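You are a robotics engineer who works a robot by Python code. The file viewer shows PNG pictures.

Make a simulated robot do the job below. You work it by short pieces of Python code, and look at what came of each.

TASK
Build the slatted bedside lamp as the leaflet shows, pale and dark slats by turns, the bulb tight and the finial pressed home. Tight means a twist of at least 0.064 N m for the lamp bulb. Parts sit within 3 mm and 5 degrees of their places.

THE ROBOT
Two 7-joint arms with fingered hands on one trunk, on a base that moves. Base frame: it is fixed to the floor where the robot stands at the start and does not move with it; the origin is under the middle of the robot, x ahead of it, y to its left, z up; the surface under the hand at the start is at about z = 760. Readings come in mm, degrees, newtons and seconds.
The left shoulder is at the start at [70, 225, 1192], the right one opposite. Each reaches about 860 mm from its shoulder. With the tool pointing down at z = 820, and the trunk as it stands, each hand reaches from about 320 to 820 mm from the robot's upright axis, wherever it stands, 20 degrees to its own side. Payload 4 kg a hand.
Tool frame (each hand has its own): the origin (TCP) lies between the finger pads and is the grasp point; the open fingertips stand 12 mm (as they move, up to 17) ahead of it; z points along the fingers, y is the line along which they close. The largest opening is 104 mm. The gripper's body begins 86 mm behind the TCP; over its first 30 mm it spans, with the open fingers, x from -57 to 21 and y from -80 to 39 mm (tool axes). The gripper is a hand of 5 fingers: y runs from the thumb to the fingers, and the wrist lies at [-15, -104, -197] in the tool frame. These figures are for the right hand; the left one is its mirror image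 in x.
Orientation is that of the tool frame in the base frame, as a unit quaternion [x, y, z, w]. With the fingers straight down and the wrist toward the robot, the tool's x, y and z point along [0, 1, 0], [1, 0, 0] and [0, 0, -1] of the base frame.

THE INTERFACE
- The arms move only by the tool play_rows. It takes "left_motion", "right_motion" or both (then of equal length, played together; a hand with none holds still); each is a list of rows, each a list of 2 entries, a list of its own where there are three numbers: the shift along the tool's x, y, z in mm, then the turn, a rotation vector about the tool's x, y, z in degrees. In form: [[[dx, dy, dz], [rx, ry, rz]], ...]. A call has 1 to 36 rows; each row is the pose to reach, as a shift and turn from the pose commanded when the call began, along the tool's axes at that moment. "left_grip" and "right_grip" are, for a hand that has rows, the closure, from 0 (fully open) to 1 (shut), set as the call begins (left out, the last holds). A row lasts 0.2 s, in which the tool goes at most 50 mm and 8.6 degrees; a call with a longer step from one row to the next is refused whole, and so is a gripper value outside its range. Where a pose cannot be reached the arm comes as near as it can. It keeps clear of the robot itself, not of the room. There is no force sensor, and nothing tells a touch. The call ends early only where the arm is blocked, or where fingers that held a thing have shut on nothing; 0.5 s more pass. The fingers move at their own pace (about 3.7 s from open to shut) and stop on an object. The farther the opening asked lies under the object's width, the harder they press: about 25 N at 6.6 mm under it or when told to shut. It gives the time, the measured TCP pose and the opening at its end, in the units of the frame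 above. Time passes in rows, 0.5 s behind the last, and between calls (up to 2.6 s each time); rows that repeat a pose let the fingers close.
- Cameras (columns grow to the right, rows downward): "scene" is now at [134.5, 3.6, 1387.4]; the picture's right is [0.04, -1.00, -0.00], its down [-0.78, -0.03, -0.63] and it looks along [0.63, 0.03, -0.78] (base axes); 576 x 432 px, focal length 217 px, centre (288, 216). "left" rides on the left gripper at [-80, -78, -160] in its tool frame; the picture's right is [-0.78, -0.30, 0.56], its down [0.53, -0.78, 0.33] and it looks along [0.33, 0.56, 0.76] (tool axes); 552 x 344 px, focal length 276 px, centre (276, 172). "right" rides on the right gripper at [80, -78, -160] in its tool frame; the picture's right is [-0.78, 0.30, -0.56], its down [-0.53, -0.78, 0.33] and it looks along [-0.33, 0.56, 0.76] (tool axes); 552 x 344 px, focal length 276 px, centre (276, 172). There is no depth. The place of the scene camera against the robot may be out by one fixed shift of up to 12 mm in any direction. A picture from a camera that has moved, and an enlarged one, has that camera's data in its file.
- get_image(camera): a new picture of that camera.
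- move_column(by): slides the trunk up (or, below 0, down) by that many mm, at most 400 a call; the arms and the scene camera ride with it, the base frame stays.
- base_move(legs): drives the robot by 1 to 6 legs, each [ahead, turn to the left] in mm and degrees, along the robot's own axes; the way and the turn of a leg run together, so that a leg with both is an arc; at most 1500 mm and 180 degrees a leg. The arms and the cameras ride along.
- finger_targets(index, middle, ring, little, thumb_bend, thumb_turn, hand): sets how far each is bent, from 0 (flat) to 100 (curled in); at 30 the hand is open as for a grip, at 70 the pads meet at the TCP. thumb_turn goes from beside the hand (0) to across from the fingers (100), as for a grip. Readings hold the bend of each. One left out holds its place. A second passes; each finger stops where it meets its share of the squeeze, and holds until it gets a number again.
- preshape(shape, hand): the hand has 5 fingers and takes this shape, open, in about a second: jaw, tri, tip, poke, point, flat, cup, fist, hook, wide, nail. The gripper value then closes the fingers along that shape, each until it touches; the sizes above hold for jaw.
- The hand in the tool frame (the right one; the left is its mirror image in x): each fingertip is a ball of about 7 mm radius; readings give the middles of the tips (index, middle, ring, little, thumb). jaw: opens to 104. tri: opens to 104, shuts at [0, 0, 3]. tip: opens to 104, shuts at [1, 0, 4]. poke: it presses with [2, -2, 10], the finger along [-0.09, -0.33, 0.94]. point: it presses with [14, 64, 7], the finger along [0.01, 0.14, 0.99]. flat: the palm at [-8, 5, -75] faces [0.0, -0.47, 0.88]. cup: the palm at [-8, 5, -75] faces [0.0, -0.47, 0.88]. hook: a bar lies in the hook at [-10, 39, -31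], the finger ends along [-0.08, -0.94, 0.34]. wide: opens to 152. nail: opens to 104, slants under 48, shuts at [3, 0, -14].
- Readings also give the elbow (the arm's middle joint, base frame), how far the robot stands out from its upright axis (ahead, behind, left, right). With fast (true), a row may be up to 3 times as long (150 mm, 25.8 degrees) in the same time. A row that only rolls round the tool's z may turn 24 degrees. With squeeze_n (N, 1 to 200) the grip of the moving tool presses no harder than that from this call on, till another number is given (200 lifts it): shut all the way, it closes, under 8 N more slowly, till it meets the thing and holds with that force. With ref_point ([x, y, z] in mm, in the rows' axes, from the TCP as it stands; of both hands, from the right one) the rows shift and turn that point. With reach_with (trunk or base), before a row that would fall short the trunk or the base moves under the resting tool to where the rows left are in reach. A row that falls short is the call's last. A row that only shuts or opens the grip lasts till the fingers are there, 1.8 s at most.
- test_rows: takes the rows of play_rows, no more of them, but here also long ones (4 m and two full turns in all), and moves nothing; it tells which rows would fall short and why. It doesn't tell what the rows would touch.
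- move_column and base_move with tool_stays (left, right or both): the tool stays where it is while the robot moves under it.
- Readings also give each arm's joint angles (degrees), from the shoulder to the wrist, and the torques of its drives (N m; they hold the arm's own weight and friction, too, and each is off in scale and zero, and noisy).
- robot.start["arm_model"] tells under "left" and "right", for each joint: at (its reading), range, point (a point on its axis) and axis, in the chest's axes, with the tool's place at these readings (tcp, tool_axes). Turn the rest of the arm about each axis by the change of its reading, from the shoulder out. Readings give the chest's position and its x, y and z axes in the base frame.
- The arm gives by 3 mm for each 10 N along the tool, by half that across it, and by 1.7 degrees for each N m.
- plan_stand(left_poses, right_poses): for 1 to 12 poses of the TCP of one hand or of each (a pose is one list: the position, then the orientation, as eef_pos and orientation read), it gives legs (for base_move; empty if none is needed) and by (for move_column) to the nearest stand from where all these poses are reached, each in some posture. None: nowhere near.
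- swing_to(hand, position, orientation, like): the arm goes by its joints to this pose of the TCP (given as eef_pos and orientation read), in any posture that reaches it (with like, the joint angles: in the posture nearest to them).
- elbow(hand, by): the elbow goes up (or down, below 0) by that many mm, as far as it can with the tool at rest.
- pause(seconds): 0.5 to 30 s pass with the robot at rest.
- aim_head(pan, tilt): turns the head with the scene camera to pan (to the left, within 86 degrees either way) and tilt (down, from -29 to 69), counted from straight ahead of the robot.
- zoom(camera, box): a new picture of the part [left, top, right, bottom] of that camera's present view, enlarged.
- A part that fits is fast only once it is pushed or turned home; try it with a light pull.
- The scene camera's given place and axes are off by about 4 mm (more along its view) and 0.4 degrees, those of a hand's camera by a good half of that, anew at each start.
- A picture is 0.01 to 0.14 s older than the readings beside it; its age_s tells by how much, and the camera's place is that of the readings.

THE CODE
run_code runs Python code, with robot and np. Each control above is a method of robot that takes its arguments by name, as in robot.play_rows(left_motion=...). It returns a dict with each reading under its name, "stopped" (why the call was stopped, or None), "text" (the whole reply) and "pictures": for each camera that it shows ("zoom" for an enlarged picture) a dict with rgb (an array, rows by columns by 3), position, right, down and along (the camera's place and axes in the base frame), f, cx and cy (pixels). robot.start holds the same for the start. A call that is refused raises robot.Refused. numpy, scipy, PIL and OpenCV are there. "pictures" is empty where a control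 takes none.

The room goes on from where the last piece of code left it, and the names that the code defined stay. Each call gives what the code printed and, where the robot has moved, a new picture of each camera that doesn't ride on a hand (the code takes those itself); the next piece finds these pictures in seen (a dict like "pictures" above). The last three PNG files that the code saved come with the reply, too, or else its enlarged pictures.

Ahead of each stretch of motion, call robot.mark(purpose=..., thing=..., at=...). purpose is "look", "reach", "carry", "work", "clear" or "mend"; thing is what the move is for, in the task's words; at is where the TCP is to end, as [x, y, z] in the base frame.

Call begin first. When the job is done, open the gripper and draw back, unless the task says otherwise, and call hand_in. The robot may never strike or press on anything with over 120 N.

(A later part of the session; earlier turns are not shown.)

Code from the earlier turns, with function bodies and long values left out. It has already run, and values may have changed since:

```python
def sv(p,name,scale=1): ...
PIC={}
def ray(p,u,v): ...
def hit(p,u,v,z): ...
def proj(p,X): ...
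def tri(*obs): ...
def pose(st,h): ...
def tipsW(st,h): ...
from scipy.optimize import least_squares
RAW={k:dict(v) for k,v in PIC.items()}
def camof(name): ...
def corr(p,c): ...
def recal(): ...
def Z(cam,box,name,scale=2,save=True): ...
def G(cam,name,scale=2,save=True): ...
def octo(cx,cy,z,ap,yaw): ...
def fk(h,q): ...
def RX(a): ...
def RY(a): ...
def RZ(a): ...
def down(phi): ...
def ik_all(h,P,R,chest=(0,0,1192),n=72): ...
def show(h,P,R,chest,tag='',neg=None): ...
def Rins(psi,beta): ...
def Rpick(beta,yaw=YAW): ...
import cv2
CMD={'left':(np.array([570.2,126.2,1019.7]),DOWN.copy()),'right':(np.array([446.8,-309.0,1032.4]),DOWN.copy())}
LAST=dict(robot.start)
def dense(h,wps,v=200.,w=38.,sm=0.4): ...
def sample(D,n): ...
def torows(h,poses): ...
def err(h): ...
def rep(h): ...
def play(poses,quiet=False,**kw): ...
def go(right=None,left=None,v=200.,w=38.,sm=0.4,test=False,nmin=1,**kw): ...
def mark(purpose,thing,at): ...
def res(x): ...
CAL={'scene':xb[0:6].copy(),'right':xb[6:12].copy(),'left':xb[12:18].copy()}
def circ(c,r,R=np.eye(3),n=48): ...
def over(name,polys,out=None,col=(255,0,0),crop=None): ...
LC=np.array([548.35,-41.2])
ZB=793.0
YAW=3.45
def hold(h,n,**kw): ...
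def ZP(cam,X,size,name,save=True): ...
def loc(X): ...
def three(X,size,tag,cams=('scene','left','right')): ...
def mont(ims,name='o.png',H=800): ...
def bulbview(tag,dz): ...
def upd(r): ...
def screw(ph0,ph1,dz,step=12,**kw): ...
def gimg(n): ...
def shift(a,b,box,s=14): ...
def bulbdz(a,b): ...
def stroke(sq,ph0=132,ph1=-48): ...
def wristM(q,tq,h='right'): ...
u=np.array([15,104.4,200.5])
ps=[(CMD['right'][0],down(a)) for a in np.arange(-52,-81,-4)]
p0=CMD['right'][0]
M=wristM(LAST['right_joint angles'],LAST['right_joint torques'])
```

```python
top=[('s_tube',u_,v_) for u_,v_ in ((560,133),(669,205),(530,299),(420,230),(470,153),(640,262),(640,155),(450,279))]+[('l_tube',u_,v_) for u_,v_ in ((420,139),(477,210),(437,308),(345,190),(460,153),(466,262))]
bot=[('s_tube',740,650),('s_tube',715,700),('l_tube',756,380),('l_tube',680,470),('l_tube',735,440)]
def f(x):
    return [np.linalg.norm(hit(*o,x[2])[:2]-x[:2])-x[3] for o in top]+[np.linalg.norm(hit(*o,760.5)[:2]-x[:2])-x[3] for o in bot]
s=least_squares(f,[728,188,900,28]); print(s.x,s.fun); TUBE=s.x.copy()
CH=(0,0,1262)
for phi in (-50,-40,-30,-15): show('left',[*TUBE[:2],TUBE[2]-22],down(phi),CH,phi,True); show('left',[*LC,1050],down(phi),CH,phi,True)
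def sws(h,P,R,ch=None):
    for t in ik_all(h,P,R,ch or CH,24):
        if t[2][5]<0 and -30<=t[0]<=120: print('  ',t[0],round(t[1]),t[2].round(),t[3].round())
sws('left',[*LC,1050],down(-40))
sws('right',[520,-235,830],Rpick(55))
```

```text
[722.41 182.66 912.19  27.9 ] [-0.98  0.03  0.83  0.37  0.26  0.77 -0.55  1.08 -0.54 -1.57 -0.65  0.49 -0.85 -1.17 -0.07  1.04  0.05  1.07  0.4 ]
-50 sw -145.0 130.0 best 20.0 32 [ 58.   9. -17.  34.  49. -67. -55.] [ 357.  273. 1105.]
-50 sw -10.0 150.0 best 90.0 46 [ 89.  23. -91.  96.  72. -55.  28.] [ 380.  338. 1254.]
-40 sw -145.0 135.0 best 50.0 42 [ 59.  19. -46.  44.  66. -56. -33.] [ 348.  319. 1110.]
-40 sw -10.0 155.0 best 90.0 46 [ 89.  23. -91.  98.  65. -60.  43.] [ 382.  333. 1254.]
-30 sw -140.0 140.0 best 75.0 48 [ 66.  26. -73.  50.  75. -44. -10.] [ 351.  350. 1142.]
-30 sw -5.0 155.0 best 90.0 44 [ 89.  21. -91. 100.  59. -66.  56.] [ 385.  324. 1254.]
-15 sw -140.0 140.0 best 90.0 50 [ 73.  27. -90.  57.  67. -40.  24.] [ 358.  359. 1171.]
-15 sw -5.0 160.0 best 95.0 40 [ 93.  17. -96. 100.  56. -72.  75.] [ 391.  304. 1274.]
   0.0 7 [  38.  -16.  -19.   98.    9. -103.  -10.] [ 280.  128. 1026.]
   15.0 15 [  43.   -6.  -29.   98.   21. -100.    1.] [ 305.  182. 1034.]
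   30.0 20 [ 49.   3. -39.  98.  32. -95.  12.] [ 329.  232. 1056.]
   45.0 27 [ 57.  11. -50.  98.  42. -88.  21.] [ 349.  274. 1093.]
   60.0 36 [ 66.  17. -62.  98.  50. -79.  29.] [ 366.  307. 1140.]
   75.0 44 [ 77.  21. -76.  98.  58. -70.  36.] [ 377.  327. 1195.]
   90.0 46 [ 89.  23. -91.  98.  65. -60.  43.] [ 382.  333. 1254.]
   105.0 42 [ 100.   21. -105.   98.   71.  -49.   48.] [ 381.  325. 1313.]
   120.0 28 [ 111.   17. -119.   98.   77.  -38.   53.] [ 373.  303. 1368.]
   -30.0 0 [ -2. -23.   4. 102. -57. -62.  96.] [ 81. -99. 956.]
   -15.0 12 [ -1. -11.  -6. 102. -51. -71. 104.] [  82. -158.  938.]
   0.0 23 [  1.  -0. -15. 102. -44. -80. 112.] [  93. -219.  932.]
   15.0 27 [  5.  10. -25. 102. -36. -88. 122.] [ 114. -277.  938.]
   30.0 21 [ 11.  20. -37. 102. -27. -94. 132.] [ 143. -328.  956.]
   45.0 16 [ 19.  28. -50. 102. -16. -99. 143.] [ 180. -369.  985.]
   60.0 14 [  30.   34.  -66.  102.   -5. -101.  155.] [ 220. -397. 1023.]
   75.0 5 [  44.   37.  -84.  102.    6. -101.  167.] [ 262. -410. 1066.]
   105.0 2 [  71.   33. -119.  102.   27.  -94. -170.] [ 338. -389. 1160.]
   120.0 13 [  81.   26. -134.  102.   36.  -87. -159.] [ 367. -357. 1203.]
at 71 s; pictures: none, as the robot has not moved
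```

```python
mark('clear','bulb',CMD['right'][0]+[0,0,50])
hold('right',1,right_grip=0.58,quiet=True)
PT=np.array([*TUBE[:2],935.])
mark('reach','tube',PT)
r=upd(robot.preshape(shape='tri',hand='left'))
p0=CMD['right'][0]
a=dict(right=[(p0+[0,0,42],RY(-3)@down(-60),120),([530,-130,925],Rpick(75,15)),([512,-232,830],Rpick(55))],left=[([700,200,962],down(-52)),(PT,down(-40))])
go(test=True,**a)
```

```text
10 every row is in reach
left fingertips at the last pose, as now bent (base frame): [[763.0, 139.0, 933.0], [774.0, 151.0, 932.0], [734.0, 206.0, 989.0], [739.0, 215.0, 993.0], [678.0, 220.0, 934.0]]
right fingertips at the last pose, as now bent (base frame): [[523.0, -259.0, 832.0], [509.0, -261.0, 823.0], [459.0, -228.0, 861.0], [446.0, -228.0, 861.0], [511.0, -201.0, 827.0]]
at 73 s; pictures: scene
```

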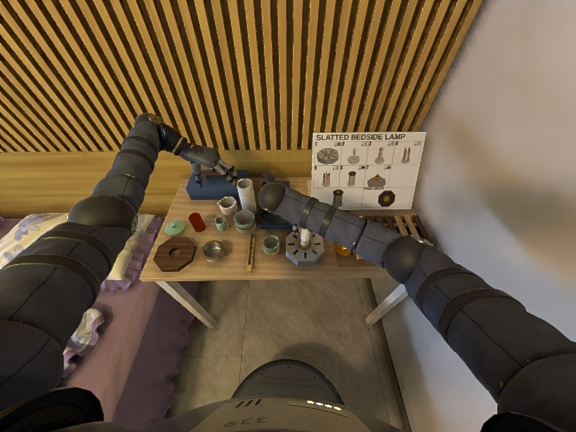

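```python
r=go(left_grip=0.2,**a); print(LAST['left_fingertips'])
three([*TUBE[:2],900],150,'14',('scene','left'))
pol=[circ([*TUBE[:2],z],28) for z in (TUBE[2],760.5)]
mont([over('s14',pol,False,crop=(300,100,900,800)),over('l14',pol,False)],H=700)
```

```text
right t 75.7 pos [513.0, -231.8, 830.7] err [1.  0.2 0.7] [-0.12  0.05  0.24] w 42.8 
  q [42.0, 37.3, -81.8, 103.9, 4.3, -102.1, 166.1] elbow [257.5, -406.0, 1059.9] chest 1262.1 out 477.0 
  tq [13.4, 3.56, 4.43, 3.12, -0.91, -0.53, 0.0]
left t 75.7 pos [724.9, 182.4, 935.4] err [ 2.49 -0.26  0.4 ] [-0.21 -0.1   0.16] w 82.3 
  q [55.5, 13.2, -22.0, 49.1, 46.3, -69.0, -34.4] elbow [345.6, 294.3, 1094.3] chest 1262.1 out 477.0 
  tq [19.87, 0.05, 2.89, 6.68, 0.42, 0.69, 0.04]
[[-9.1, 49.6, 3.2], [8.7, 49.0, 3.7], [25.0, -6.7, -54.8], [37.5, -7.6, -62.5], [-0.4, -49.0, 2.3]]
at 76 s; pictures: scene, o.png
```

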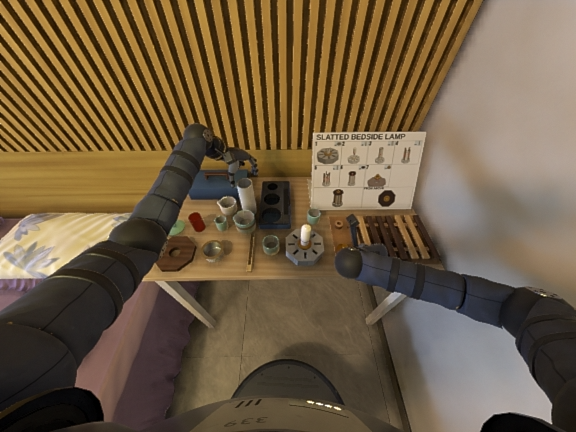

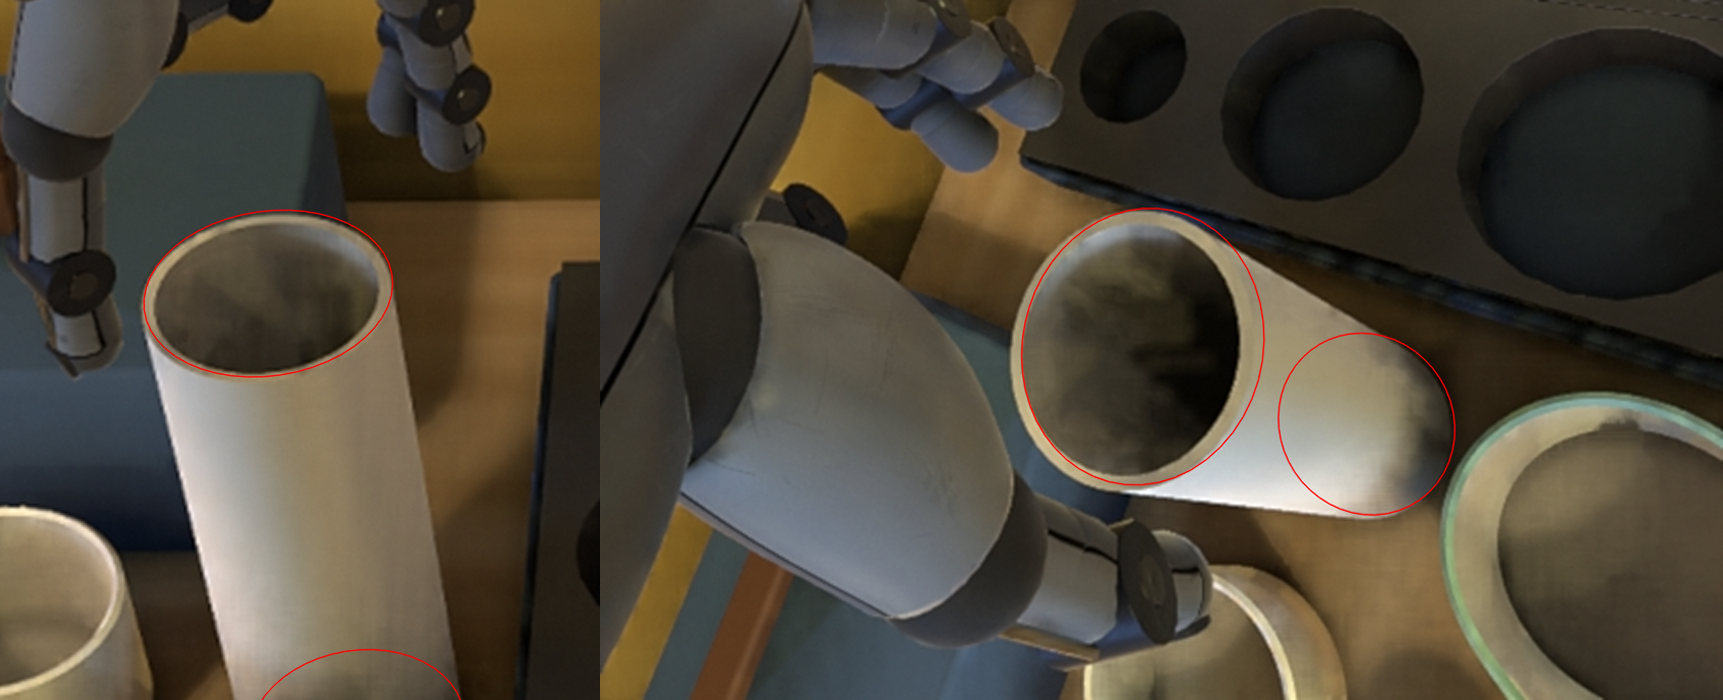

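```python
P=CMD['left'][0].copy(); P[2]=902; P[:2]+=[-0.3,0.3]
mark('reach','tube',P)
go(left=[(P,None)],v=100,left_grip=0.33)
hold('left',1,left_grip=1.0,squeeze_n=10); print(LAST['left_fingertips'])
three([*TUBE[:2],880],170,'15',('scene','left'))
mont([over('s15',pol,False,crop=(300,50,900,864)),over('l15',pol,False)],H=700)
p0=CMD['left'][0]
a=dict(left=[(p0+[0,0,90],None,150),([660,100,1068],down(-42)),([*(LC+[-1,0]),1070],down(-45)),([*(LC+[-1,0]),1030],down(-45),100),([*(LC+[-1,0]),952],down(-45),100)])
_=go(test=True,**a)
```

```text
left t 77.0 pos [723.0, 181.4, 900.7] err [ 0.89 -1.56 -1.3 ] [-0.31 -0.15  0.05] w 71.1 
  q [53.9, 12.3, -21.9, 45.8, 46.6, -65.1, -37.3] elbow [343.7, 289.0, 1085.2] chest 1262.1 out 477.0 
  tq [19.11, 1.2, 2.82, 6.92, 0.4, 0.5, 0.12]
left t 78.7 pos [722.9, 181.8, 900.5] err [ 0.79 -1.16 -1.5 ] [-0.16 -0.2   0.05] w 48.7 
  q [53.8, 12.4, -21.9, 45.8, 46.5, -65.1, -37.2] elbow [342.2, 288.6, 1084.7] chest 1262.1 out 477.0 
  tq [19.65, 0.49, 3.05, 6.91, 0.56, 0.65, 0.08]
[[-9.0, 30.1, 3.8], [9.2, 30.0, 3.6], [24.9, -6.6, -59.7], [35.8, -8.0, -66.6], [0.1, -34.6, 3.0]]
19 every row is in reach
left fingertips at the last pose, as now bent (base frame): [[563.0, -69.0, 949.0], [576.0, -57.0, 949.0], [560.0, -19.0, 1013.0], [568.0, -11.0, 1019.0], [523.0, -17.0, 950.0]]
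at 79 s; pictures: scene, o.png
```

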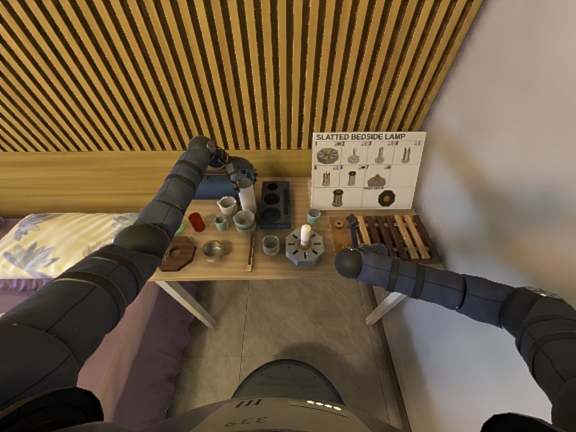

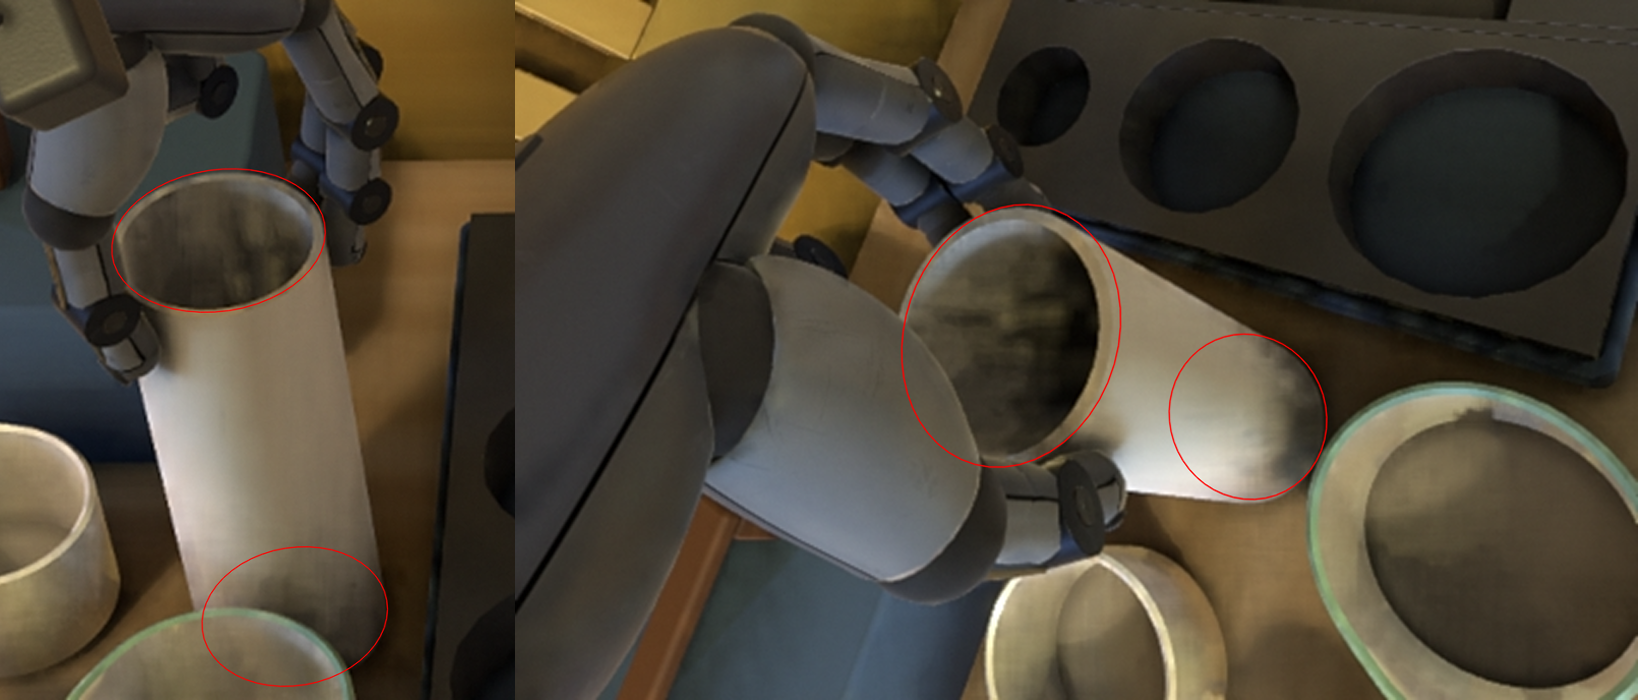

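```python
Pq=np.r_[LC+[-0.5,0],1058]
mark('carry','tube',Pq)
go(left=[(p0+[0,0,90],None,150),([660,100,1068],down(-42)),([*Pq[:2],1072],down(-45)),(Pq,down(-45),80)])
print(LAST['left_fingertips'])
three([*LC,910],300,'16',('scene','left'))
pol=[circ([*LC,z],28) for z in (1058+11,1058-141,793)]
mont([over('s16',pol,False,crop=(350,0,850,864)),over('l16',pol,False)],H=750)
```

```text
left t 82.0 pos [548.9, -42.8, 1058.2] err [ 1.05 -1.6   0.2 ] [-0.24  0.27 -0.08] w 48.1 
  q [56.7, 10.5, -47.4, 97.1, 44.8, -88.0, 14.8] elbow [351.1, 271.3, 1096.1] chest 1262.7 out 477.0 
  tq [16.13, -2.27, 6.04, 4.08, -0.1, 0.9, 0.04]
[[-8.8, 28.7, 4.1], [8.2, 29.5, 3.9], [25.4, -3.6, -65.8], [36.7, -5.0, -71.1], [-1.2, -34.5, 2.7]]
at 82 s; pictures: scene, o.png
```

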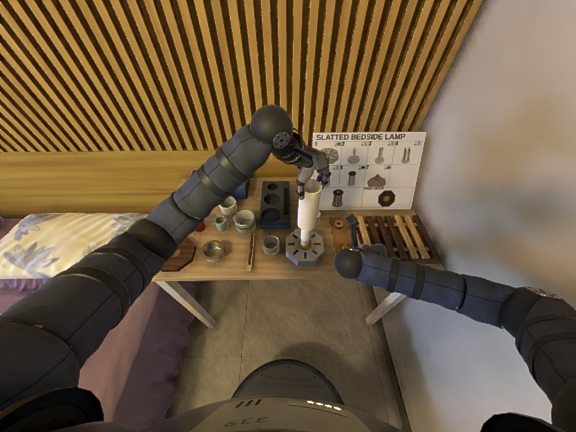

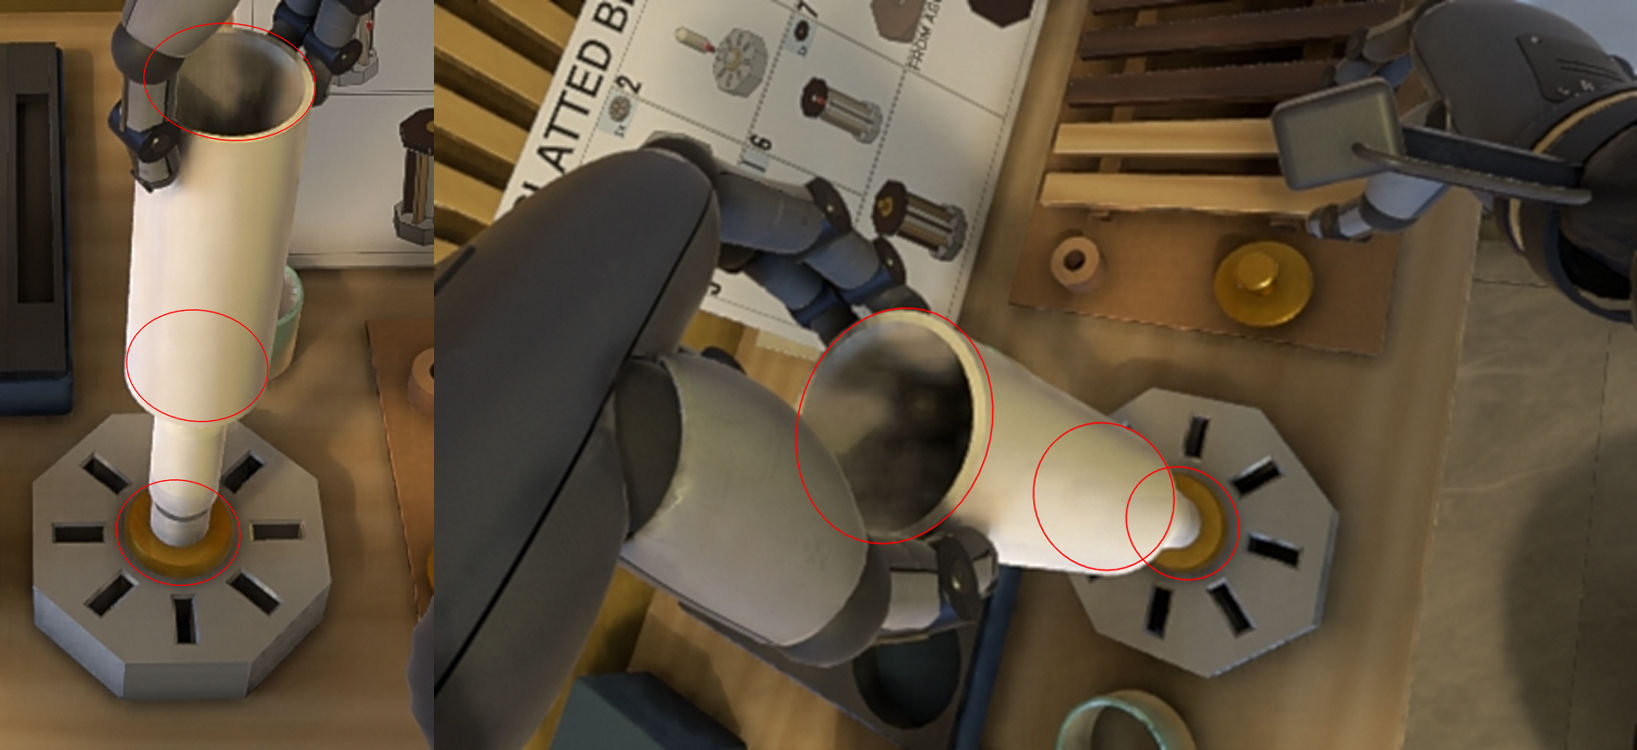

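```python
Pq=np.r_[LC+[0,0],946]
mark('carry','tube',Pq)
go(left=[(Pq,None)],v=120)
three([*LC,800],110,'17',('scene','left'))
pol=[circ([*LC,z],r_) for z,r_ in ((946-141,28),(793,25))]
mont([over('s17',pol,False,crop=(250,100,900,764)),over('l17',pol,False,crop=(250,50,900,650))],H=750)
```

```text
left t 83.8 pos [549.4, -41.7, 947.0] err [ 1.05 -0.5   1.  ] [-0.04  0.11 -0.23] w 47.9 
  q [46.1, 12.6, -51.9, 93.1, 38.2, -74.8, 11.2] elbow [311.7, 281.2, 1042.9] chest 1262.7 out 477.0 
  tq [15.28, -2.56, 5.7, 5.46, -0.07, 0.86, 0.08]
at 84 s; pictures: scene, o.png
```

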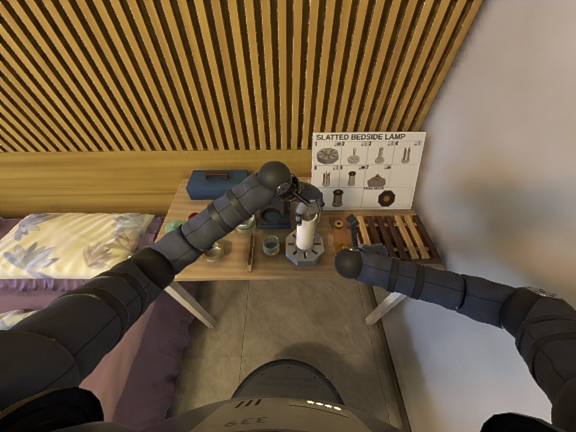

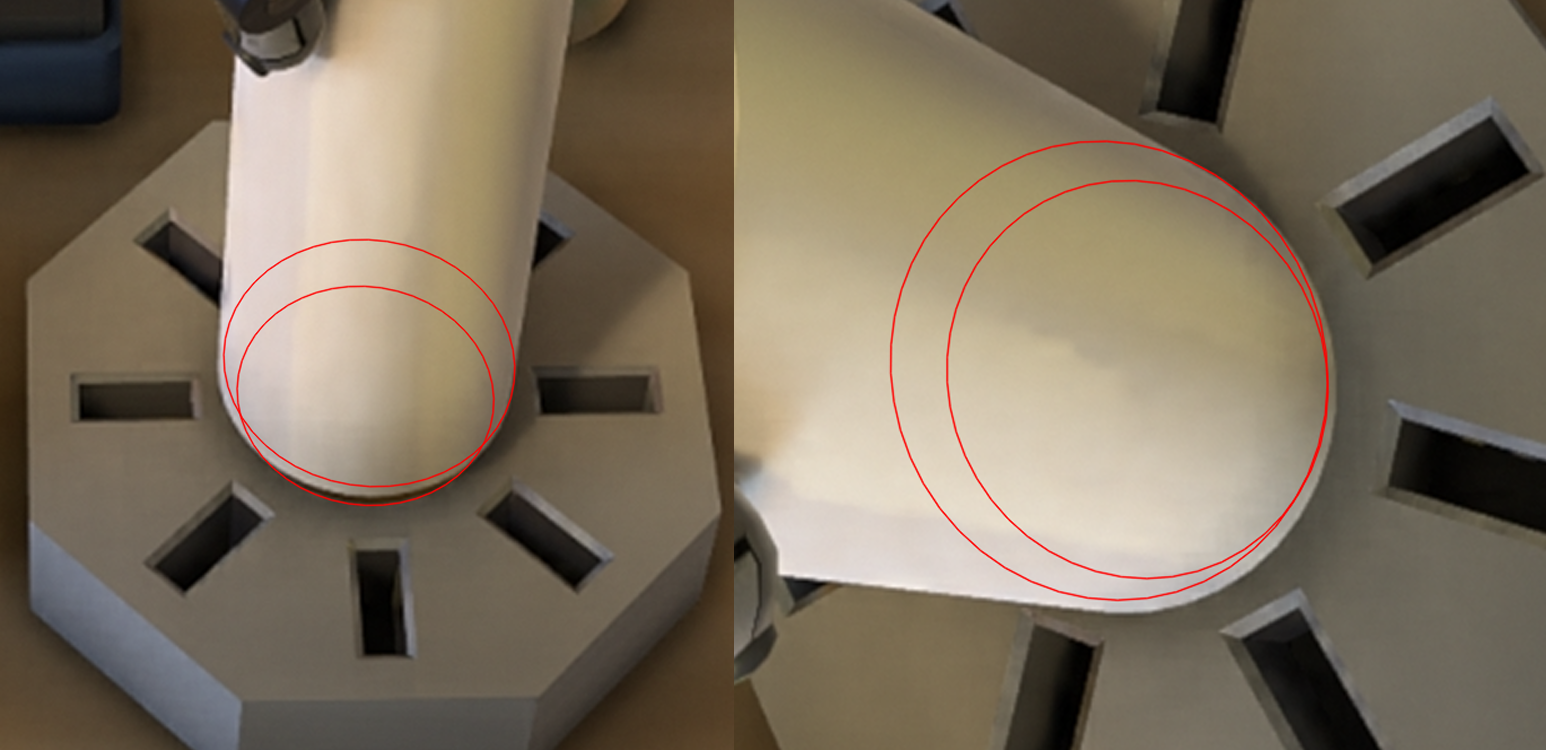

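```python
Pq=np.r_[LC+[1.2,-0.6],933]
mark('carry','tube',Pq)
go(left=[(Pq+[0,0,11],None),(Pq,None)],v=25)
three([*LC,800],110,'18',('scene','left'))
pol=[circ([*LC,z],r_) for z,r_ in ((793,28),)]
mont([over('s18',pol,False,crop=(250,100,900,764)),over('l18',pol,False,crop=(250,50,900,650))],H=750)
```

```text
left t 85.1 pos [549.3, -43.9, 935.7] err [-0.25 -2.1   2.7 ] [-0.15  0.06 -0.23] w 47.9 
  q [45.3, 12.3, -52.4, 91.8, 37.5, -73.1, 10.6] elbow [310.2, 279.4, 1038.9] chest 1261.0 out 477.0 
  tq [13.72, -2.12, 4.7, 4.13, -0.24, 0.57, 0.07]
at 85 s; pictures: scene, o.png
```

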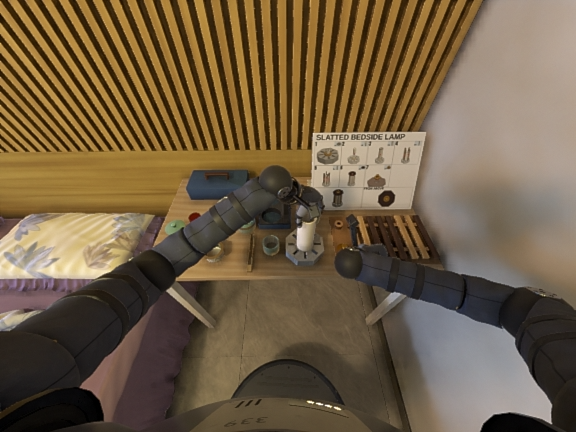

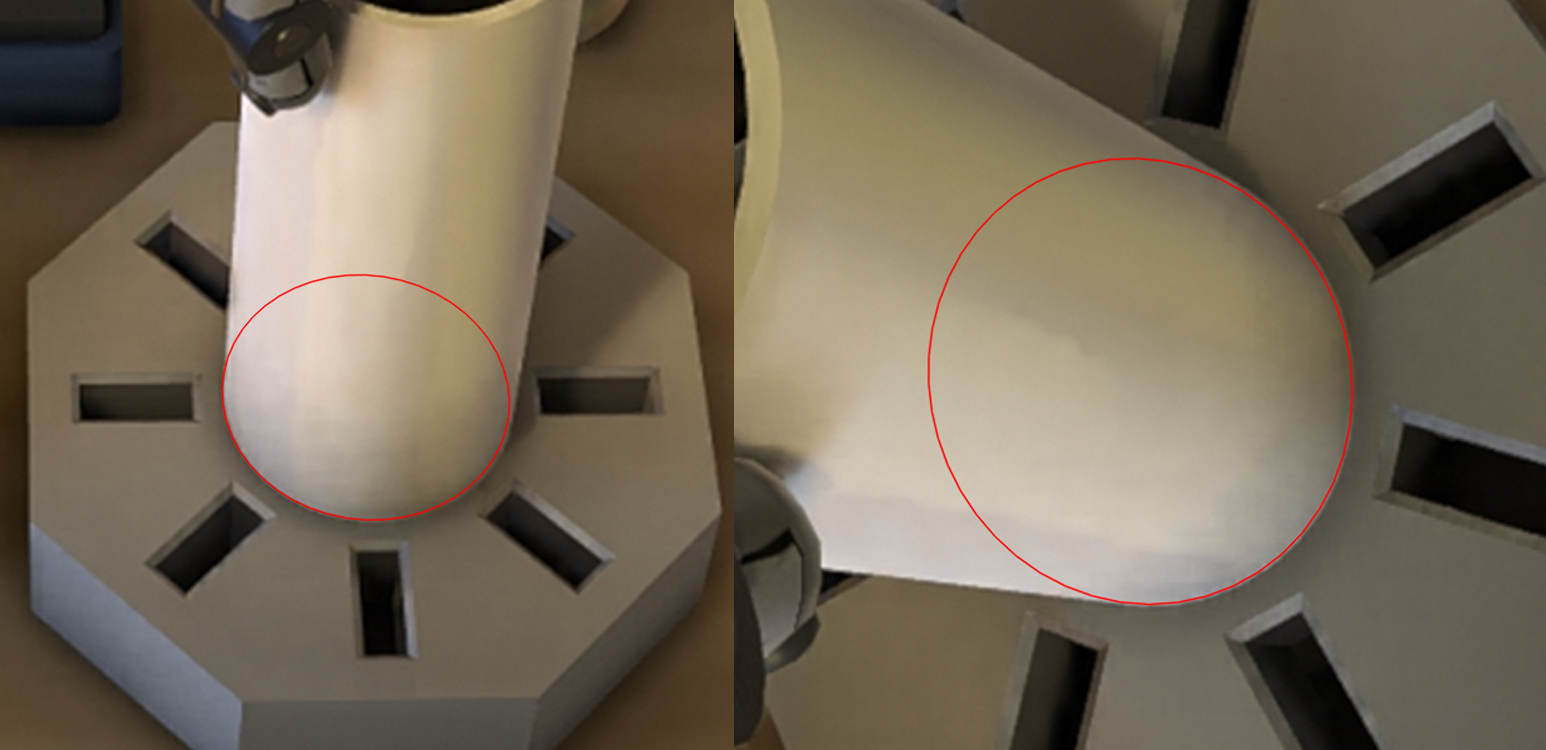

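```python
def handcam(h,P,R):
    sg=1 if h=='right' else -1
    return dict(position=np.array(P)+R@[80*sg,-78,-160],right=R@[-0.777,0.296*sg,-0.556*sg],down=R@[-0.534*sg,-0.777,0.333],along=R@[-0.334*sg,0.556,0.761],f=276,cx=276,cy=172)
RLw=RX(-18)@down(-90); PLw=np.array([635,250,975.]); c=handcam('left',PLw,RLw); print(c['position'])
print(proj(c,[[LC[0]+dx,LC[1]+dy,z] for z in (793,1000) for dx,dy in ((60,0),(-60,0),(0,60),(0,-60))]).round().tolist())
p0=CMD['left'][0]
a=dict(left=[(p0+[0,0,38],None,120),([575,60,990],down(-60)),(PLw,RLw)])
_=go(test=True,**a)
mark('clear','tube',PLw)
hold('left',1,left_grip=0.3,quiet=True)
r=go(**a)
G('left','l19');
```

```text
[ 555.    373.63 1103.07]
[[333.0, 138.0], [394.0, 97.0], [375.0, 136.0], [351.0, 103.0], [260.0, 47.0], [331.0, -18.0], [302.0, 26.0], [287.0, 8.0]]
12 every row is in reach
left fingertips at the last pose, as now bent (base frame): [[627.0, 221.0, 981.0], [644.0, 220.0, 981.0], [661.0, 274.0, 1037.0], [673.0, 276.0, 1042.0], [636.0, 282.0, 962.0]]
left t 89.5 pos [636.4, 248.4, 976.1] err [ 1.4 -1.6  1.1] [-0.06 -0.02 -0.11] w 72.9 
  q [62.6, 26.5, -31.5, 34.1, 94.7, -95.9, -92.5] elbow [346.4, 360.6, 1140.3] chest 1262.1 out 477.0 
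  tq [18.31, 2.86, 3.47, 5.3, 1.03, 0.02, 0.12]
at 89 s; pictures: scene, l19.png
```

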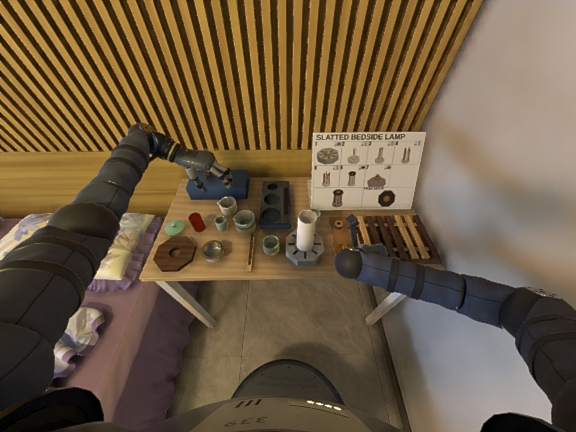

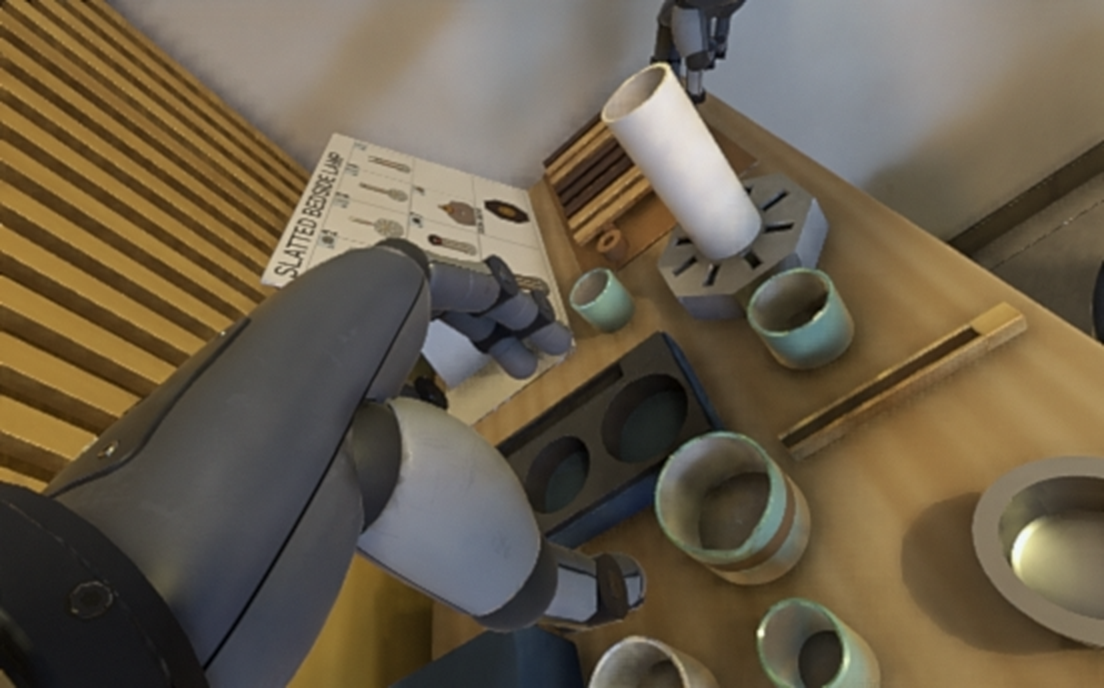

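```python
mark('reach','pale slat',[514,-233,780])
r=upd(robot.elbow(hand='right',by=-105)); print(r['stopped']); rep('right')
r=upd(robot.preshape(shape='tip',hand='right')); print(r['right_fingertips'],r['right_bend'])
G('right','r20'); ZP('scene',[600,-360,780],260,'s20'); ZP('right',[540,-270,782],150,'r20z');
```

```text
None
right t 91.1 pos [513.5, -231.8, 831.0] err [1.5 0.2 1. ] [ 0.02 -0.06 -0.2 ] w 42.8 
  q [11.1, 21.5, -39.2, 103.7, -25.6, -96.0, 133.8] elbow [143.4, -332.2, 959.6] chest 1261.6 out 409.0 
  tq [9.59, 3.26, 2.16, 5.19, -1.16, -0.04, 0.09]
[[0.3, 58.1, 2.3], [-9.0, -3.0, -44.6], [-24.9, -6.9, -54.9], [-36.6, -8.2, -62.0], [0.3, -58.5, 1.7]] [31.0, 92.0, 95.0, 96.0, 35.0, 98.0]
at 93 s; pictures: scene, r20.png, s20.png, r20z.png
```

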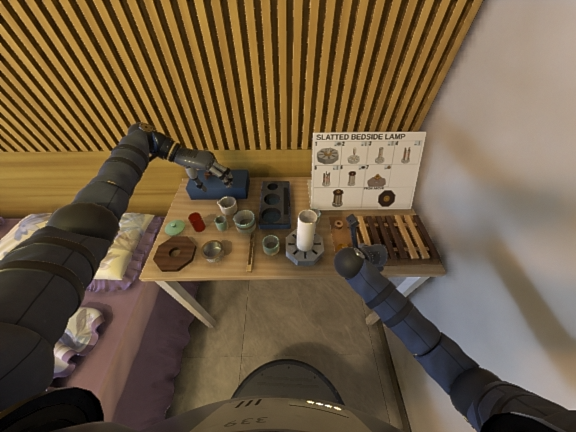

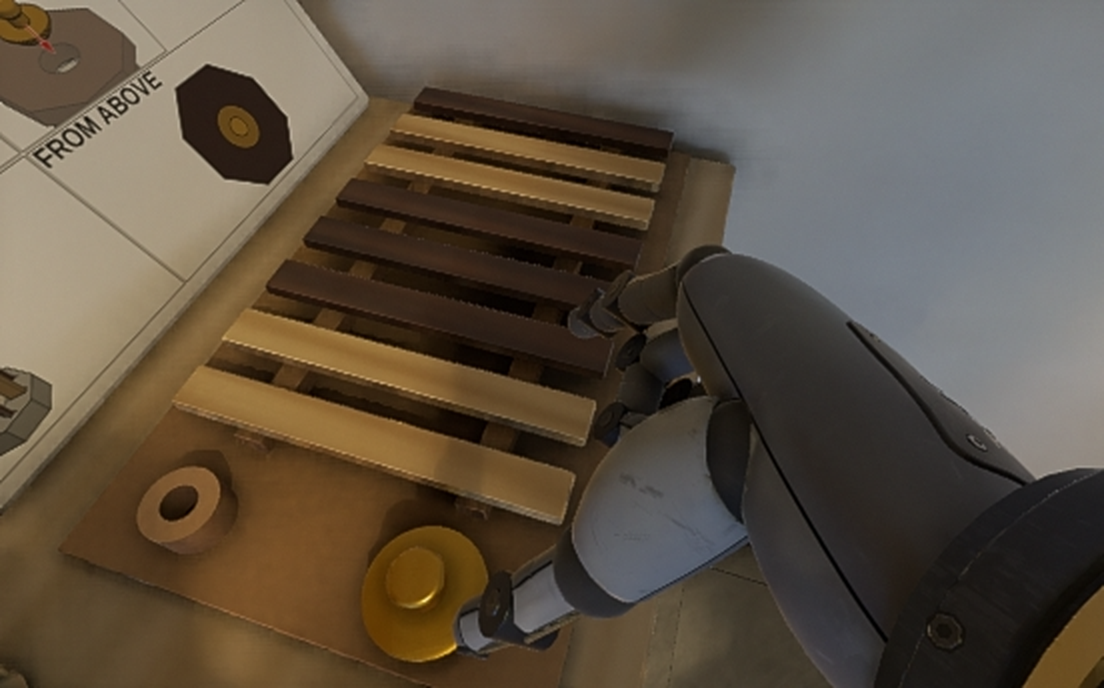

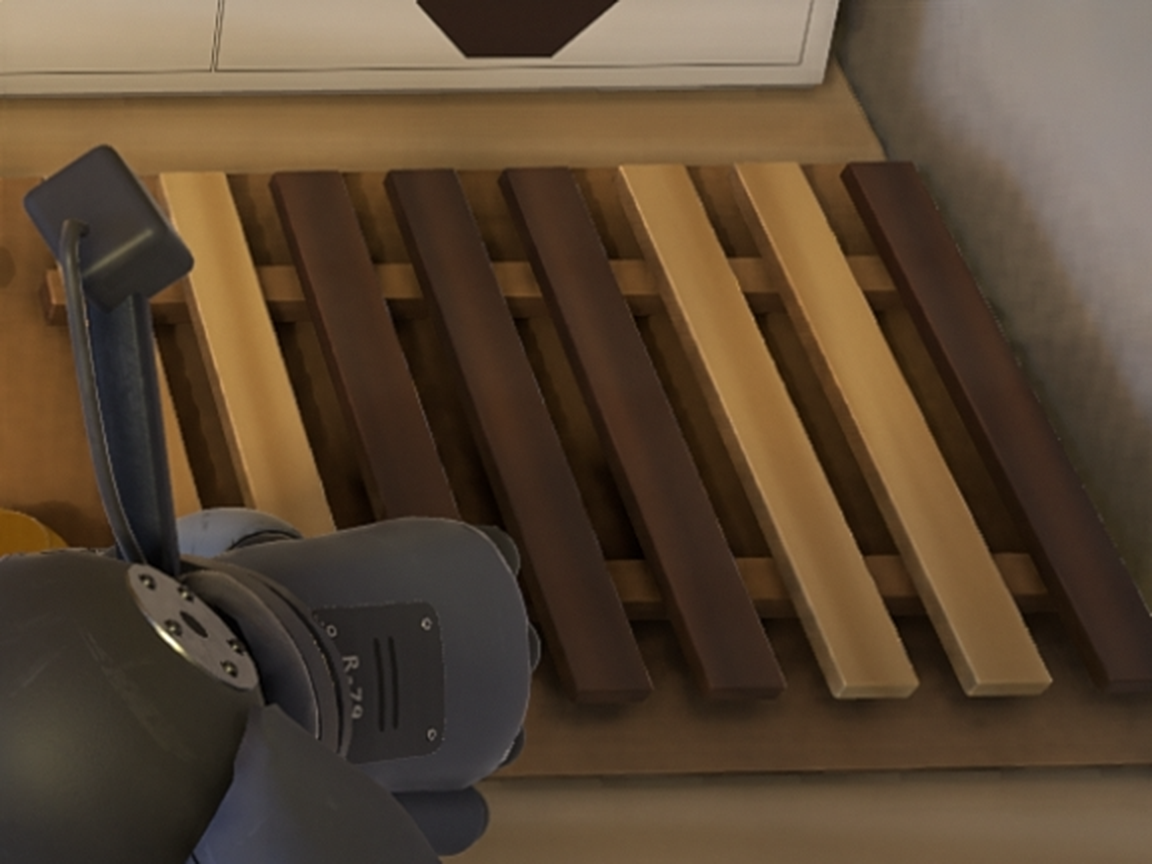

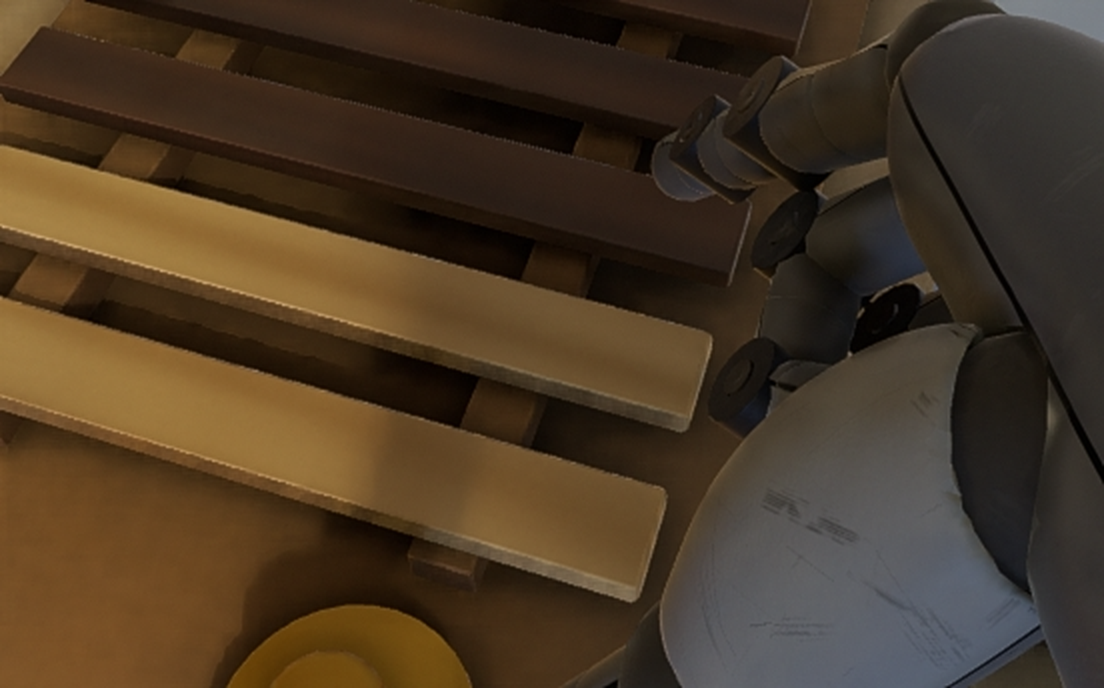

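```python
from scipy.ndimage import map_coordinates
import itertools
def box_edges(c,R,dims,cam=None):
    # returns edges in box coordinates; with cam only silhouette edges
    h=np.array(dims)/2; E=[]
    o=None if cam is None else R.T@(np.array(cam)-c)
    for ax in range(3):
        i,j=[k for k in range(3) if k!=ax]
        for si,sj in itertools.product((-1,1),(-1,1)):
            if o is not None and ((si*o[i]>h[i])==(sj*o[j]>h[j])): continue
            a=np.zeros(3); a[i]=si; a[j]=sj; b=a.copy(); a[ax]=-1; b[ax]=1; E.append((a,b))
    return E
def box_poly(c,R,dims,cam=None): return [[c+R@(a*np.array(dims)/2),c+R@(b*np.array(dims)/2)] for a,b in box_edges(c,R,dims,cam)]
_F={}
def fimg(n):
    k=id(RAW[n]['rgb'])
    if k not in _F: _F[k]=(RAW[n]['rgb'],cv2.GaussianBlur(np.sqrt(np.asarray(RAW[n]['rgb']).astype(np.float32))*16,(0,0),0.7))
    return _F[k][1]
def find_edges(n,uv,nr,rad,thr=2.5):
    im=fimg(n); s=PIC[n]['scale']; t=np.arange(-rad/s-1,rad/s+1.01,0.25)
    X=uv[:,None,:]/s+nr[:,None,:]*t[None,:,None]-0.5
    ok=(X[...,0].min(1)>0)&(X[...,1].min(1)>0)&(X[...,0].max(1)<im.shape[1]-1)&(X[...,1].max(1)<im.shape[0]-1)
    tg=np.stack([-nr[:,1],nr[:,0]],1)[:,None,:]
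    V=sum(np.stack([map_coordinates(im[...,c],[(X+k*tg)[...,1],(X+k*tg)[...,0]],order=1,mode='nearest') for c in range(3)],-1) for k in (-1,0,1))/3
    g=np.linalg.norm(V[:,4:]-V[:,:-4],axis=2); tt=t[2:-2]
    pk=np.zeros_like(g,bool); pk[:,1:-1]=(g[:,1:-1]>=g[:,:-2])&(g[:,1:-1]>=g[:,2:])
    sc=np.where(pk,g*np.exp(-0.5*(tt/(rad/s))**2),0); i=sc.argmax(1); ok&=sc.max(1)>thr
    return uv+nr*(tt[i]*s)[:,None],ok
def edgefit(fun,x0,prior,rads=(10,6,4,3),sig=1.2):
    # fun(x) -> {pic:(uv,uv2)} sample points and neighbours along the edge
    x=np.array(x0,float)
    for rad in rads:
        M={}
        for n,(uv,uv2) in fun(x).items():
            d=uv2-uv; d/=np.linalg.norm(d,axis=1)[:,None]+1e-9; nr=np.stack([-d[:,1],d[:,0]],1); e,ok=find_edges(n,uv,nr,rad); M[n]=(e,nr,ok)
        def rs(x_):
            F=fun(x_); return np.concatenate([(((F[n][0]-e)*nr).sum(1)/sig)[ok] for n,(e,nr,ok) in M.items()])
        def rr(x_):
            r=rs(x_); return np.r_[np.sign(r)*np.sqrt(np.log1p(r*r)),prior(x_)]
        s=least_squares(rr,x); x=s.x
    r=rs(x); return x,np.sqrt(np.diag(np.linalg.inv(s.jac.T@s.jac))),((np.abs(r)<1.5).sum(),len(r))
def samp(E,dims,step=3.,trim=1.5):
    A=[];B=[];h=np.array(dims)/2
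    for a,b in E:
        L=np.linalg.norm((b-a)*h); n=max(3,int(L/(step if L>40 else 1.2)))
        for s in np.linspace(trim/L,1-trim/L,n): A.append(a+(b-a)*s); B.append(a+(b-a)*(s+0.5/L))
    return np.array(A),np.array(B)
print(tri(('s_slats',191,653),('r_slats',226,395),('r20z',641,588)),tri(('s_slats',265,651),('r_slats',284,416),('r20z',668,488)),tri(('s_slats',389,647),('r_slats',374,459),('r20z',714,334)))
SD=np.array([189,21.6,7.6])
def rowpose(x,k): return np.array(x[:3])+RZ(x[3])@[x[5]/2,-x[4]*k,0],RZ(x[3])
xr0=np.array([503.9,-234.5,778.3,3.5,37.6,189])
for pics in (['s_slats','r_slats','r20z','r20'],['r_slats','r20z','r20'],['s20','r20z','r20']):
    SM={n:[samp(box_edges(*rowpose(xr0,k),SD,PIC[n]['position']),SD,6) for k in range(8)] for n in pics}
    def fun(x):
        o={}; h=np.array([x[5],SD[1],SD[2]])/2
        for n in pics:
            o[n]=tuple(proj(n,np.vstack([rowpose(x,k)[0]+(SM[n][k][j]*h)@RZ(x[3]).T for k in range(8)])) for j in (0,1))
        return o
    xr,sd_,q=edgefit(fun,xr0,lambda x:(x-xr0)/[3,3,3,1,1,3]); print(pics,xr,sd_,q)
over('r20z',[e for k in range(8) for e in box_poly(*rowpose(xr,k),[xr[5],21.6,7.6],PIC['r20z']['position'])]);
```

```text
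(array([ 503.12, -224.25,  782.5 ]), [1.5, 0.9, 2.3]) (array([ 505.03, -245.41,  783.68]), [1.5, 1.4, 1.6]) (array([ 506.8 , -281.66,  785.6 ]), [1.3, 1.2, 1.3])
['s_slats', 'r_slats', 'r20z', 'r20'] [ 504.01 -233.84  782.76    3.76   37.26  185.18] [0.03 0.04 0.08 0.01 0.01 0.08] (np.int64(1906), 2658)
['r_slats', 'r20z', 'r20'] [ 503.97 -234.2   784.49    3.81   36.98  185.73] [0.03 0.05 0.09 0.01 0.01 0.09] (np.int64(1590), 1971)
['s20', 'r20z', 'r20'] [ 504.14 -235.52  781.64    3.85   37.2   186.48] [0.03 0.06 0.11 0.01 0.01 0.1 ] (np.int64(1271), 1829)
at 93 s; pictures: r20z_o.png
```

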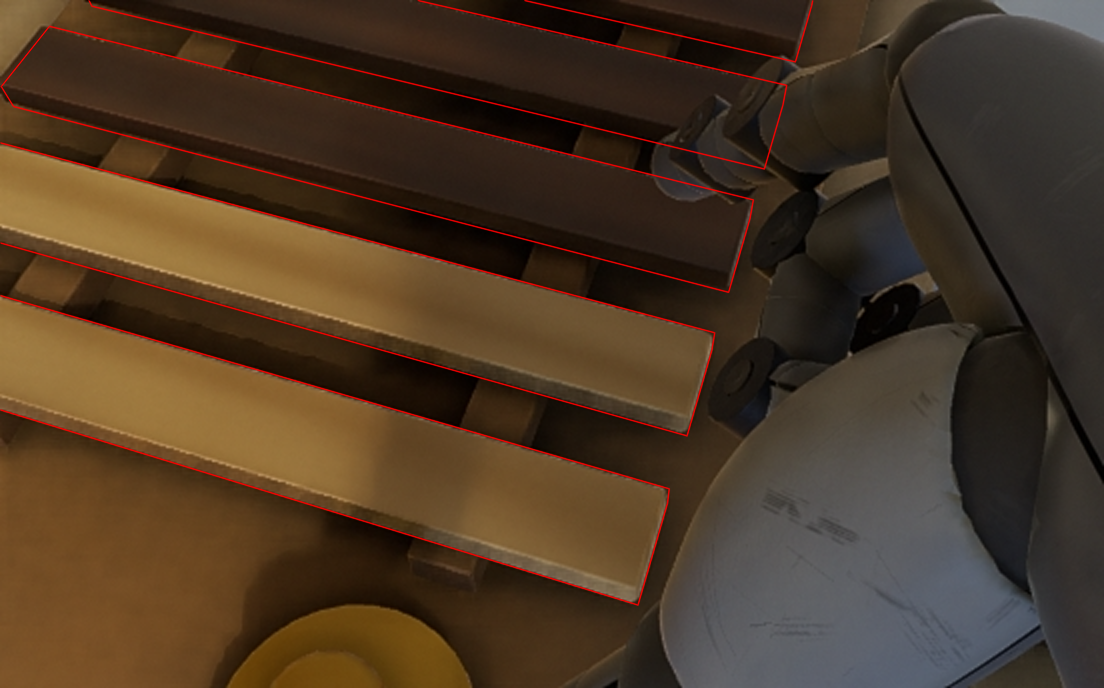

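```python
def base_segs(ap=66.05):
    E=[]; R8=ap/np.cos(np.pi/8)
    for k in range(8):
        E.append((RZ(45*k-22.5)@[R8,0,0],RZ(45*k+22.5)@[R8,0,0]))
        c=[RZ(45*k)@np.array(a) for a in ((32.6,-5.4,0),(57.4,-5.4,0),(57.4,5.4,0),(32.6,5.4,0))]
        E+=[(c[i],c[(i+1)%4]) for i in range(4)]
    return E
def seg_samp(E,step=3.,trim=1.5):
    A=[];B=[]
    for a,b in E:
        L=np.linalg.norm(b-a)
        for s in np.linspace(trim/L,1-trim/L,max(3,int(L/step))): A.append(a+(b-a)*s); B.append(a+(b-a)*(s+0.5/L))
    return np.array(A),np.array(B)
OA,OB=seg_samp(base_segs()[::5],2.)
def W(A): return A@RZ(YAW).T+[*LC,ZB]
def base_poly(): return [W(np.array(e)) for e in base_segs()]
def align(n,rads=(14,8,5,3),pr=(1.5,1.5,1.5,.15,.15,.15)):
    p=corr(RAW[n],CAL[camof(n)])
    def fun(x):
        q=corr(p,x); return {n:(proj(q,W(OA)),proj(q,W(OB)))}
    x,sd_,q=edgefit(fun,np.zeros(6),lambda x:x/np.array(pr),rads); PIC[n]=corr(p,x); return x,q
def meas(n,A,B,rad=3):
    uv=proj(n,A); d=proj(n,B)-uv; d/=np.linalg.norm(d,axis=1)[:,None]; nr=np.stack([-d[:,1],d[:,0]],1); e,ok=find_edges(n,uv,nr,rad)
    ok&=np.abs(((e-uv)*nr).sum(1))<1.6; return e,nr,ok
ZP('scene',[*LC,793],160,'s20b',False); ZP('left',[*LC,793],160,'l20b',False)
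BP=['s_base','r_base','l_base','r1_base','l1_base','s3','l3','r3','r4','r5','r6','r7','r8','r9','r10','r11','r12','r13','l6','s6','l16','s17','l17','s20b','l20b']
MB={}
for n in BP:
    x_,q=align(n); print(n,x_,q); MB[n]=meas(n,W(OA),W(OB))
mont([over(n,base_poly(),False) for n in ('r7','l20b')],H=600)
```

```text
s_base [-0.21  1.22 -0.04  0.1   0.01  0.07] (np.int64(216), 216)
r_base [ 0.03  0.56  0.43 -0.01  0.04 -0.04] (np.int64(129), 129)
l_base [ 1.17 -0.28  1.13  0.02 -0.02  0.07] (np.int64(125), 126)
r1_base [-0.98 -0.06 -0.23  0.05  0.01 -0.  ] (np.int64(134), 135)
l1_base [ 1.37 -0.17  0.77 -0.06 -0.08  0.14] (np.int64(216), 216)
s3 [-0.14  1.14  0.04  0.09  0.01  0.04] (np.int64(156), 158)
l3 [ 1.29 -0.14  0.49 -0.06 -0.09  0.14] (np.int64(141), 142)
r3 [ 0.62  1.42 -0.06 -0.01  0.08  0.02] (np.int64(190), 193)
r4 [ 0.75  0.84  0.15  0.04 -0.01  0.05] (np.int64(182), 184)
r5 [1.61 0.26 0.44 0.15 0.09 0.05] (np.int64(174), 178)
r6 [0.02 0.36 0.07 0.08 0.09 0.03] (np.int64(183), 186)
r7 [ 0.29  0.36  0.65 -0.06  0.15 -0.  ] (np.int64(175), 185)
r8 [ 0.5  -0.91  0.5  -0.03  0.2  -0.15] (np.int64(176), 185)
r9 [-1.07 -0.06  1.14 -0.09  0.1  -0.02] (np.int64(181), 188)
r10 [-1.6  -0.17  1.63 -0.06  0.15  0.01] (np.int64(160), 188)
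r11 [-0.32  0.43  0.33  0.03  0.09 -0.06] (np.int64(159), 185)
r12 [-0.12 -0.22  1.27  0.04  0.24 -0.03] (np.int64(159), 186)
r13 [ 0.82  0.16  1.77  0.1   0.06 -0.01] (np.int64(184), 195)
l6 [ 1.86  0.19  0.95 -0.03 -0.02  0.14] (np.int64(138), 139)
s6 [-0.15  0.71 -0.01  0.04 -0.01  0.02] (np.int64(155), 161)
l16 [ 2.17  0.6   2.62 -0.02  0.04  0.01] (np.int64(157), 171)
s17 [ 0.24  1.24 -0.13  0.09 -0.03  0.01] (np.int64(182), 183)
l17 [0.76 1.14 1.24 0.05 0.11 0.09] (np.int64(70), 74)
s20b [ 0.1   1.39 -0.12  0.09 -0.02  0.05] (np.int64(183), 183)
l20b [ 2.36  0.37  0.81 -0.04 -0.08  0.15] (np.int64(183), 183)
at 96 s; pictures: o.png
```

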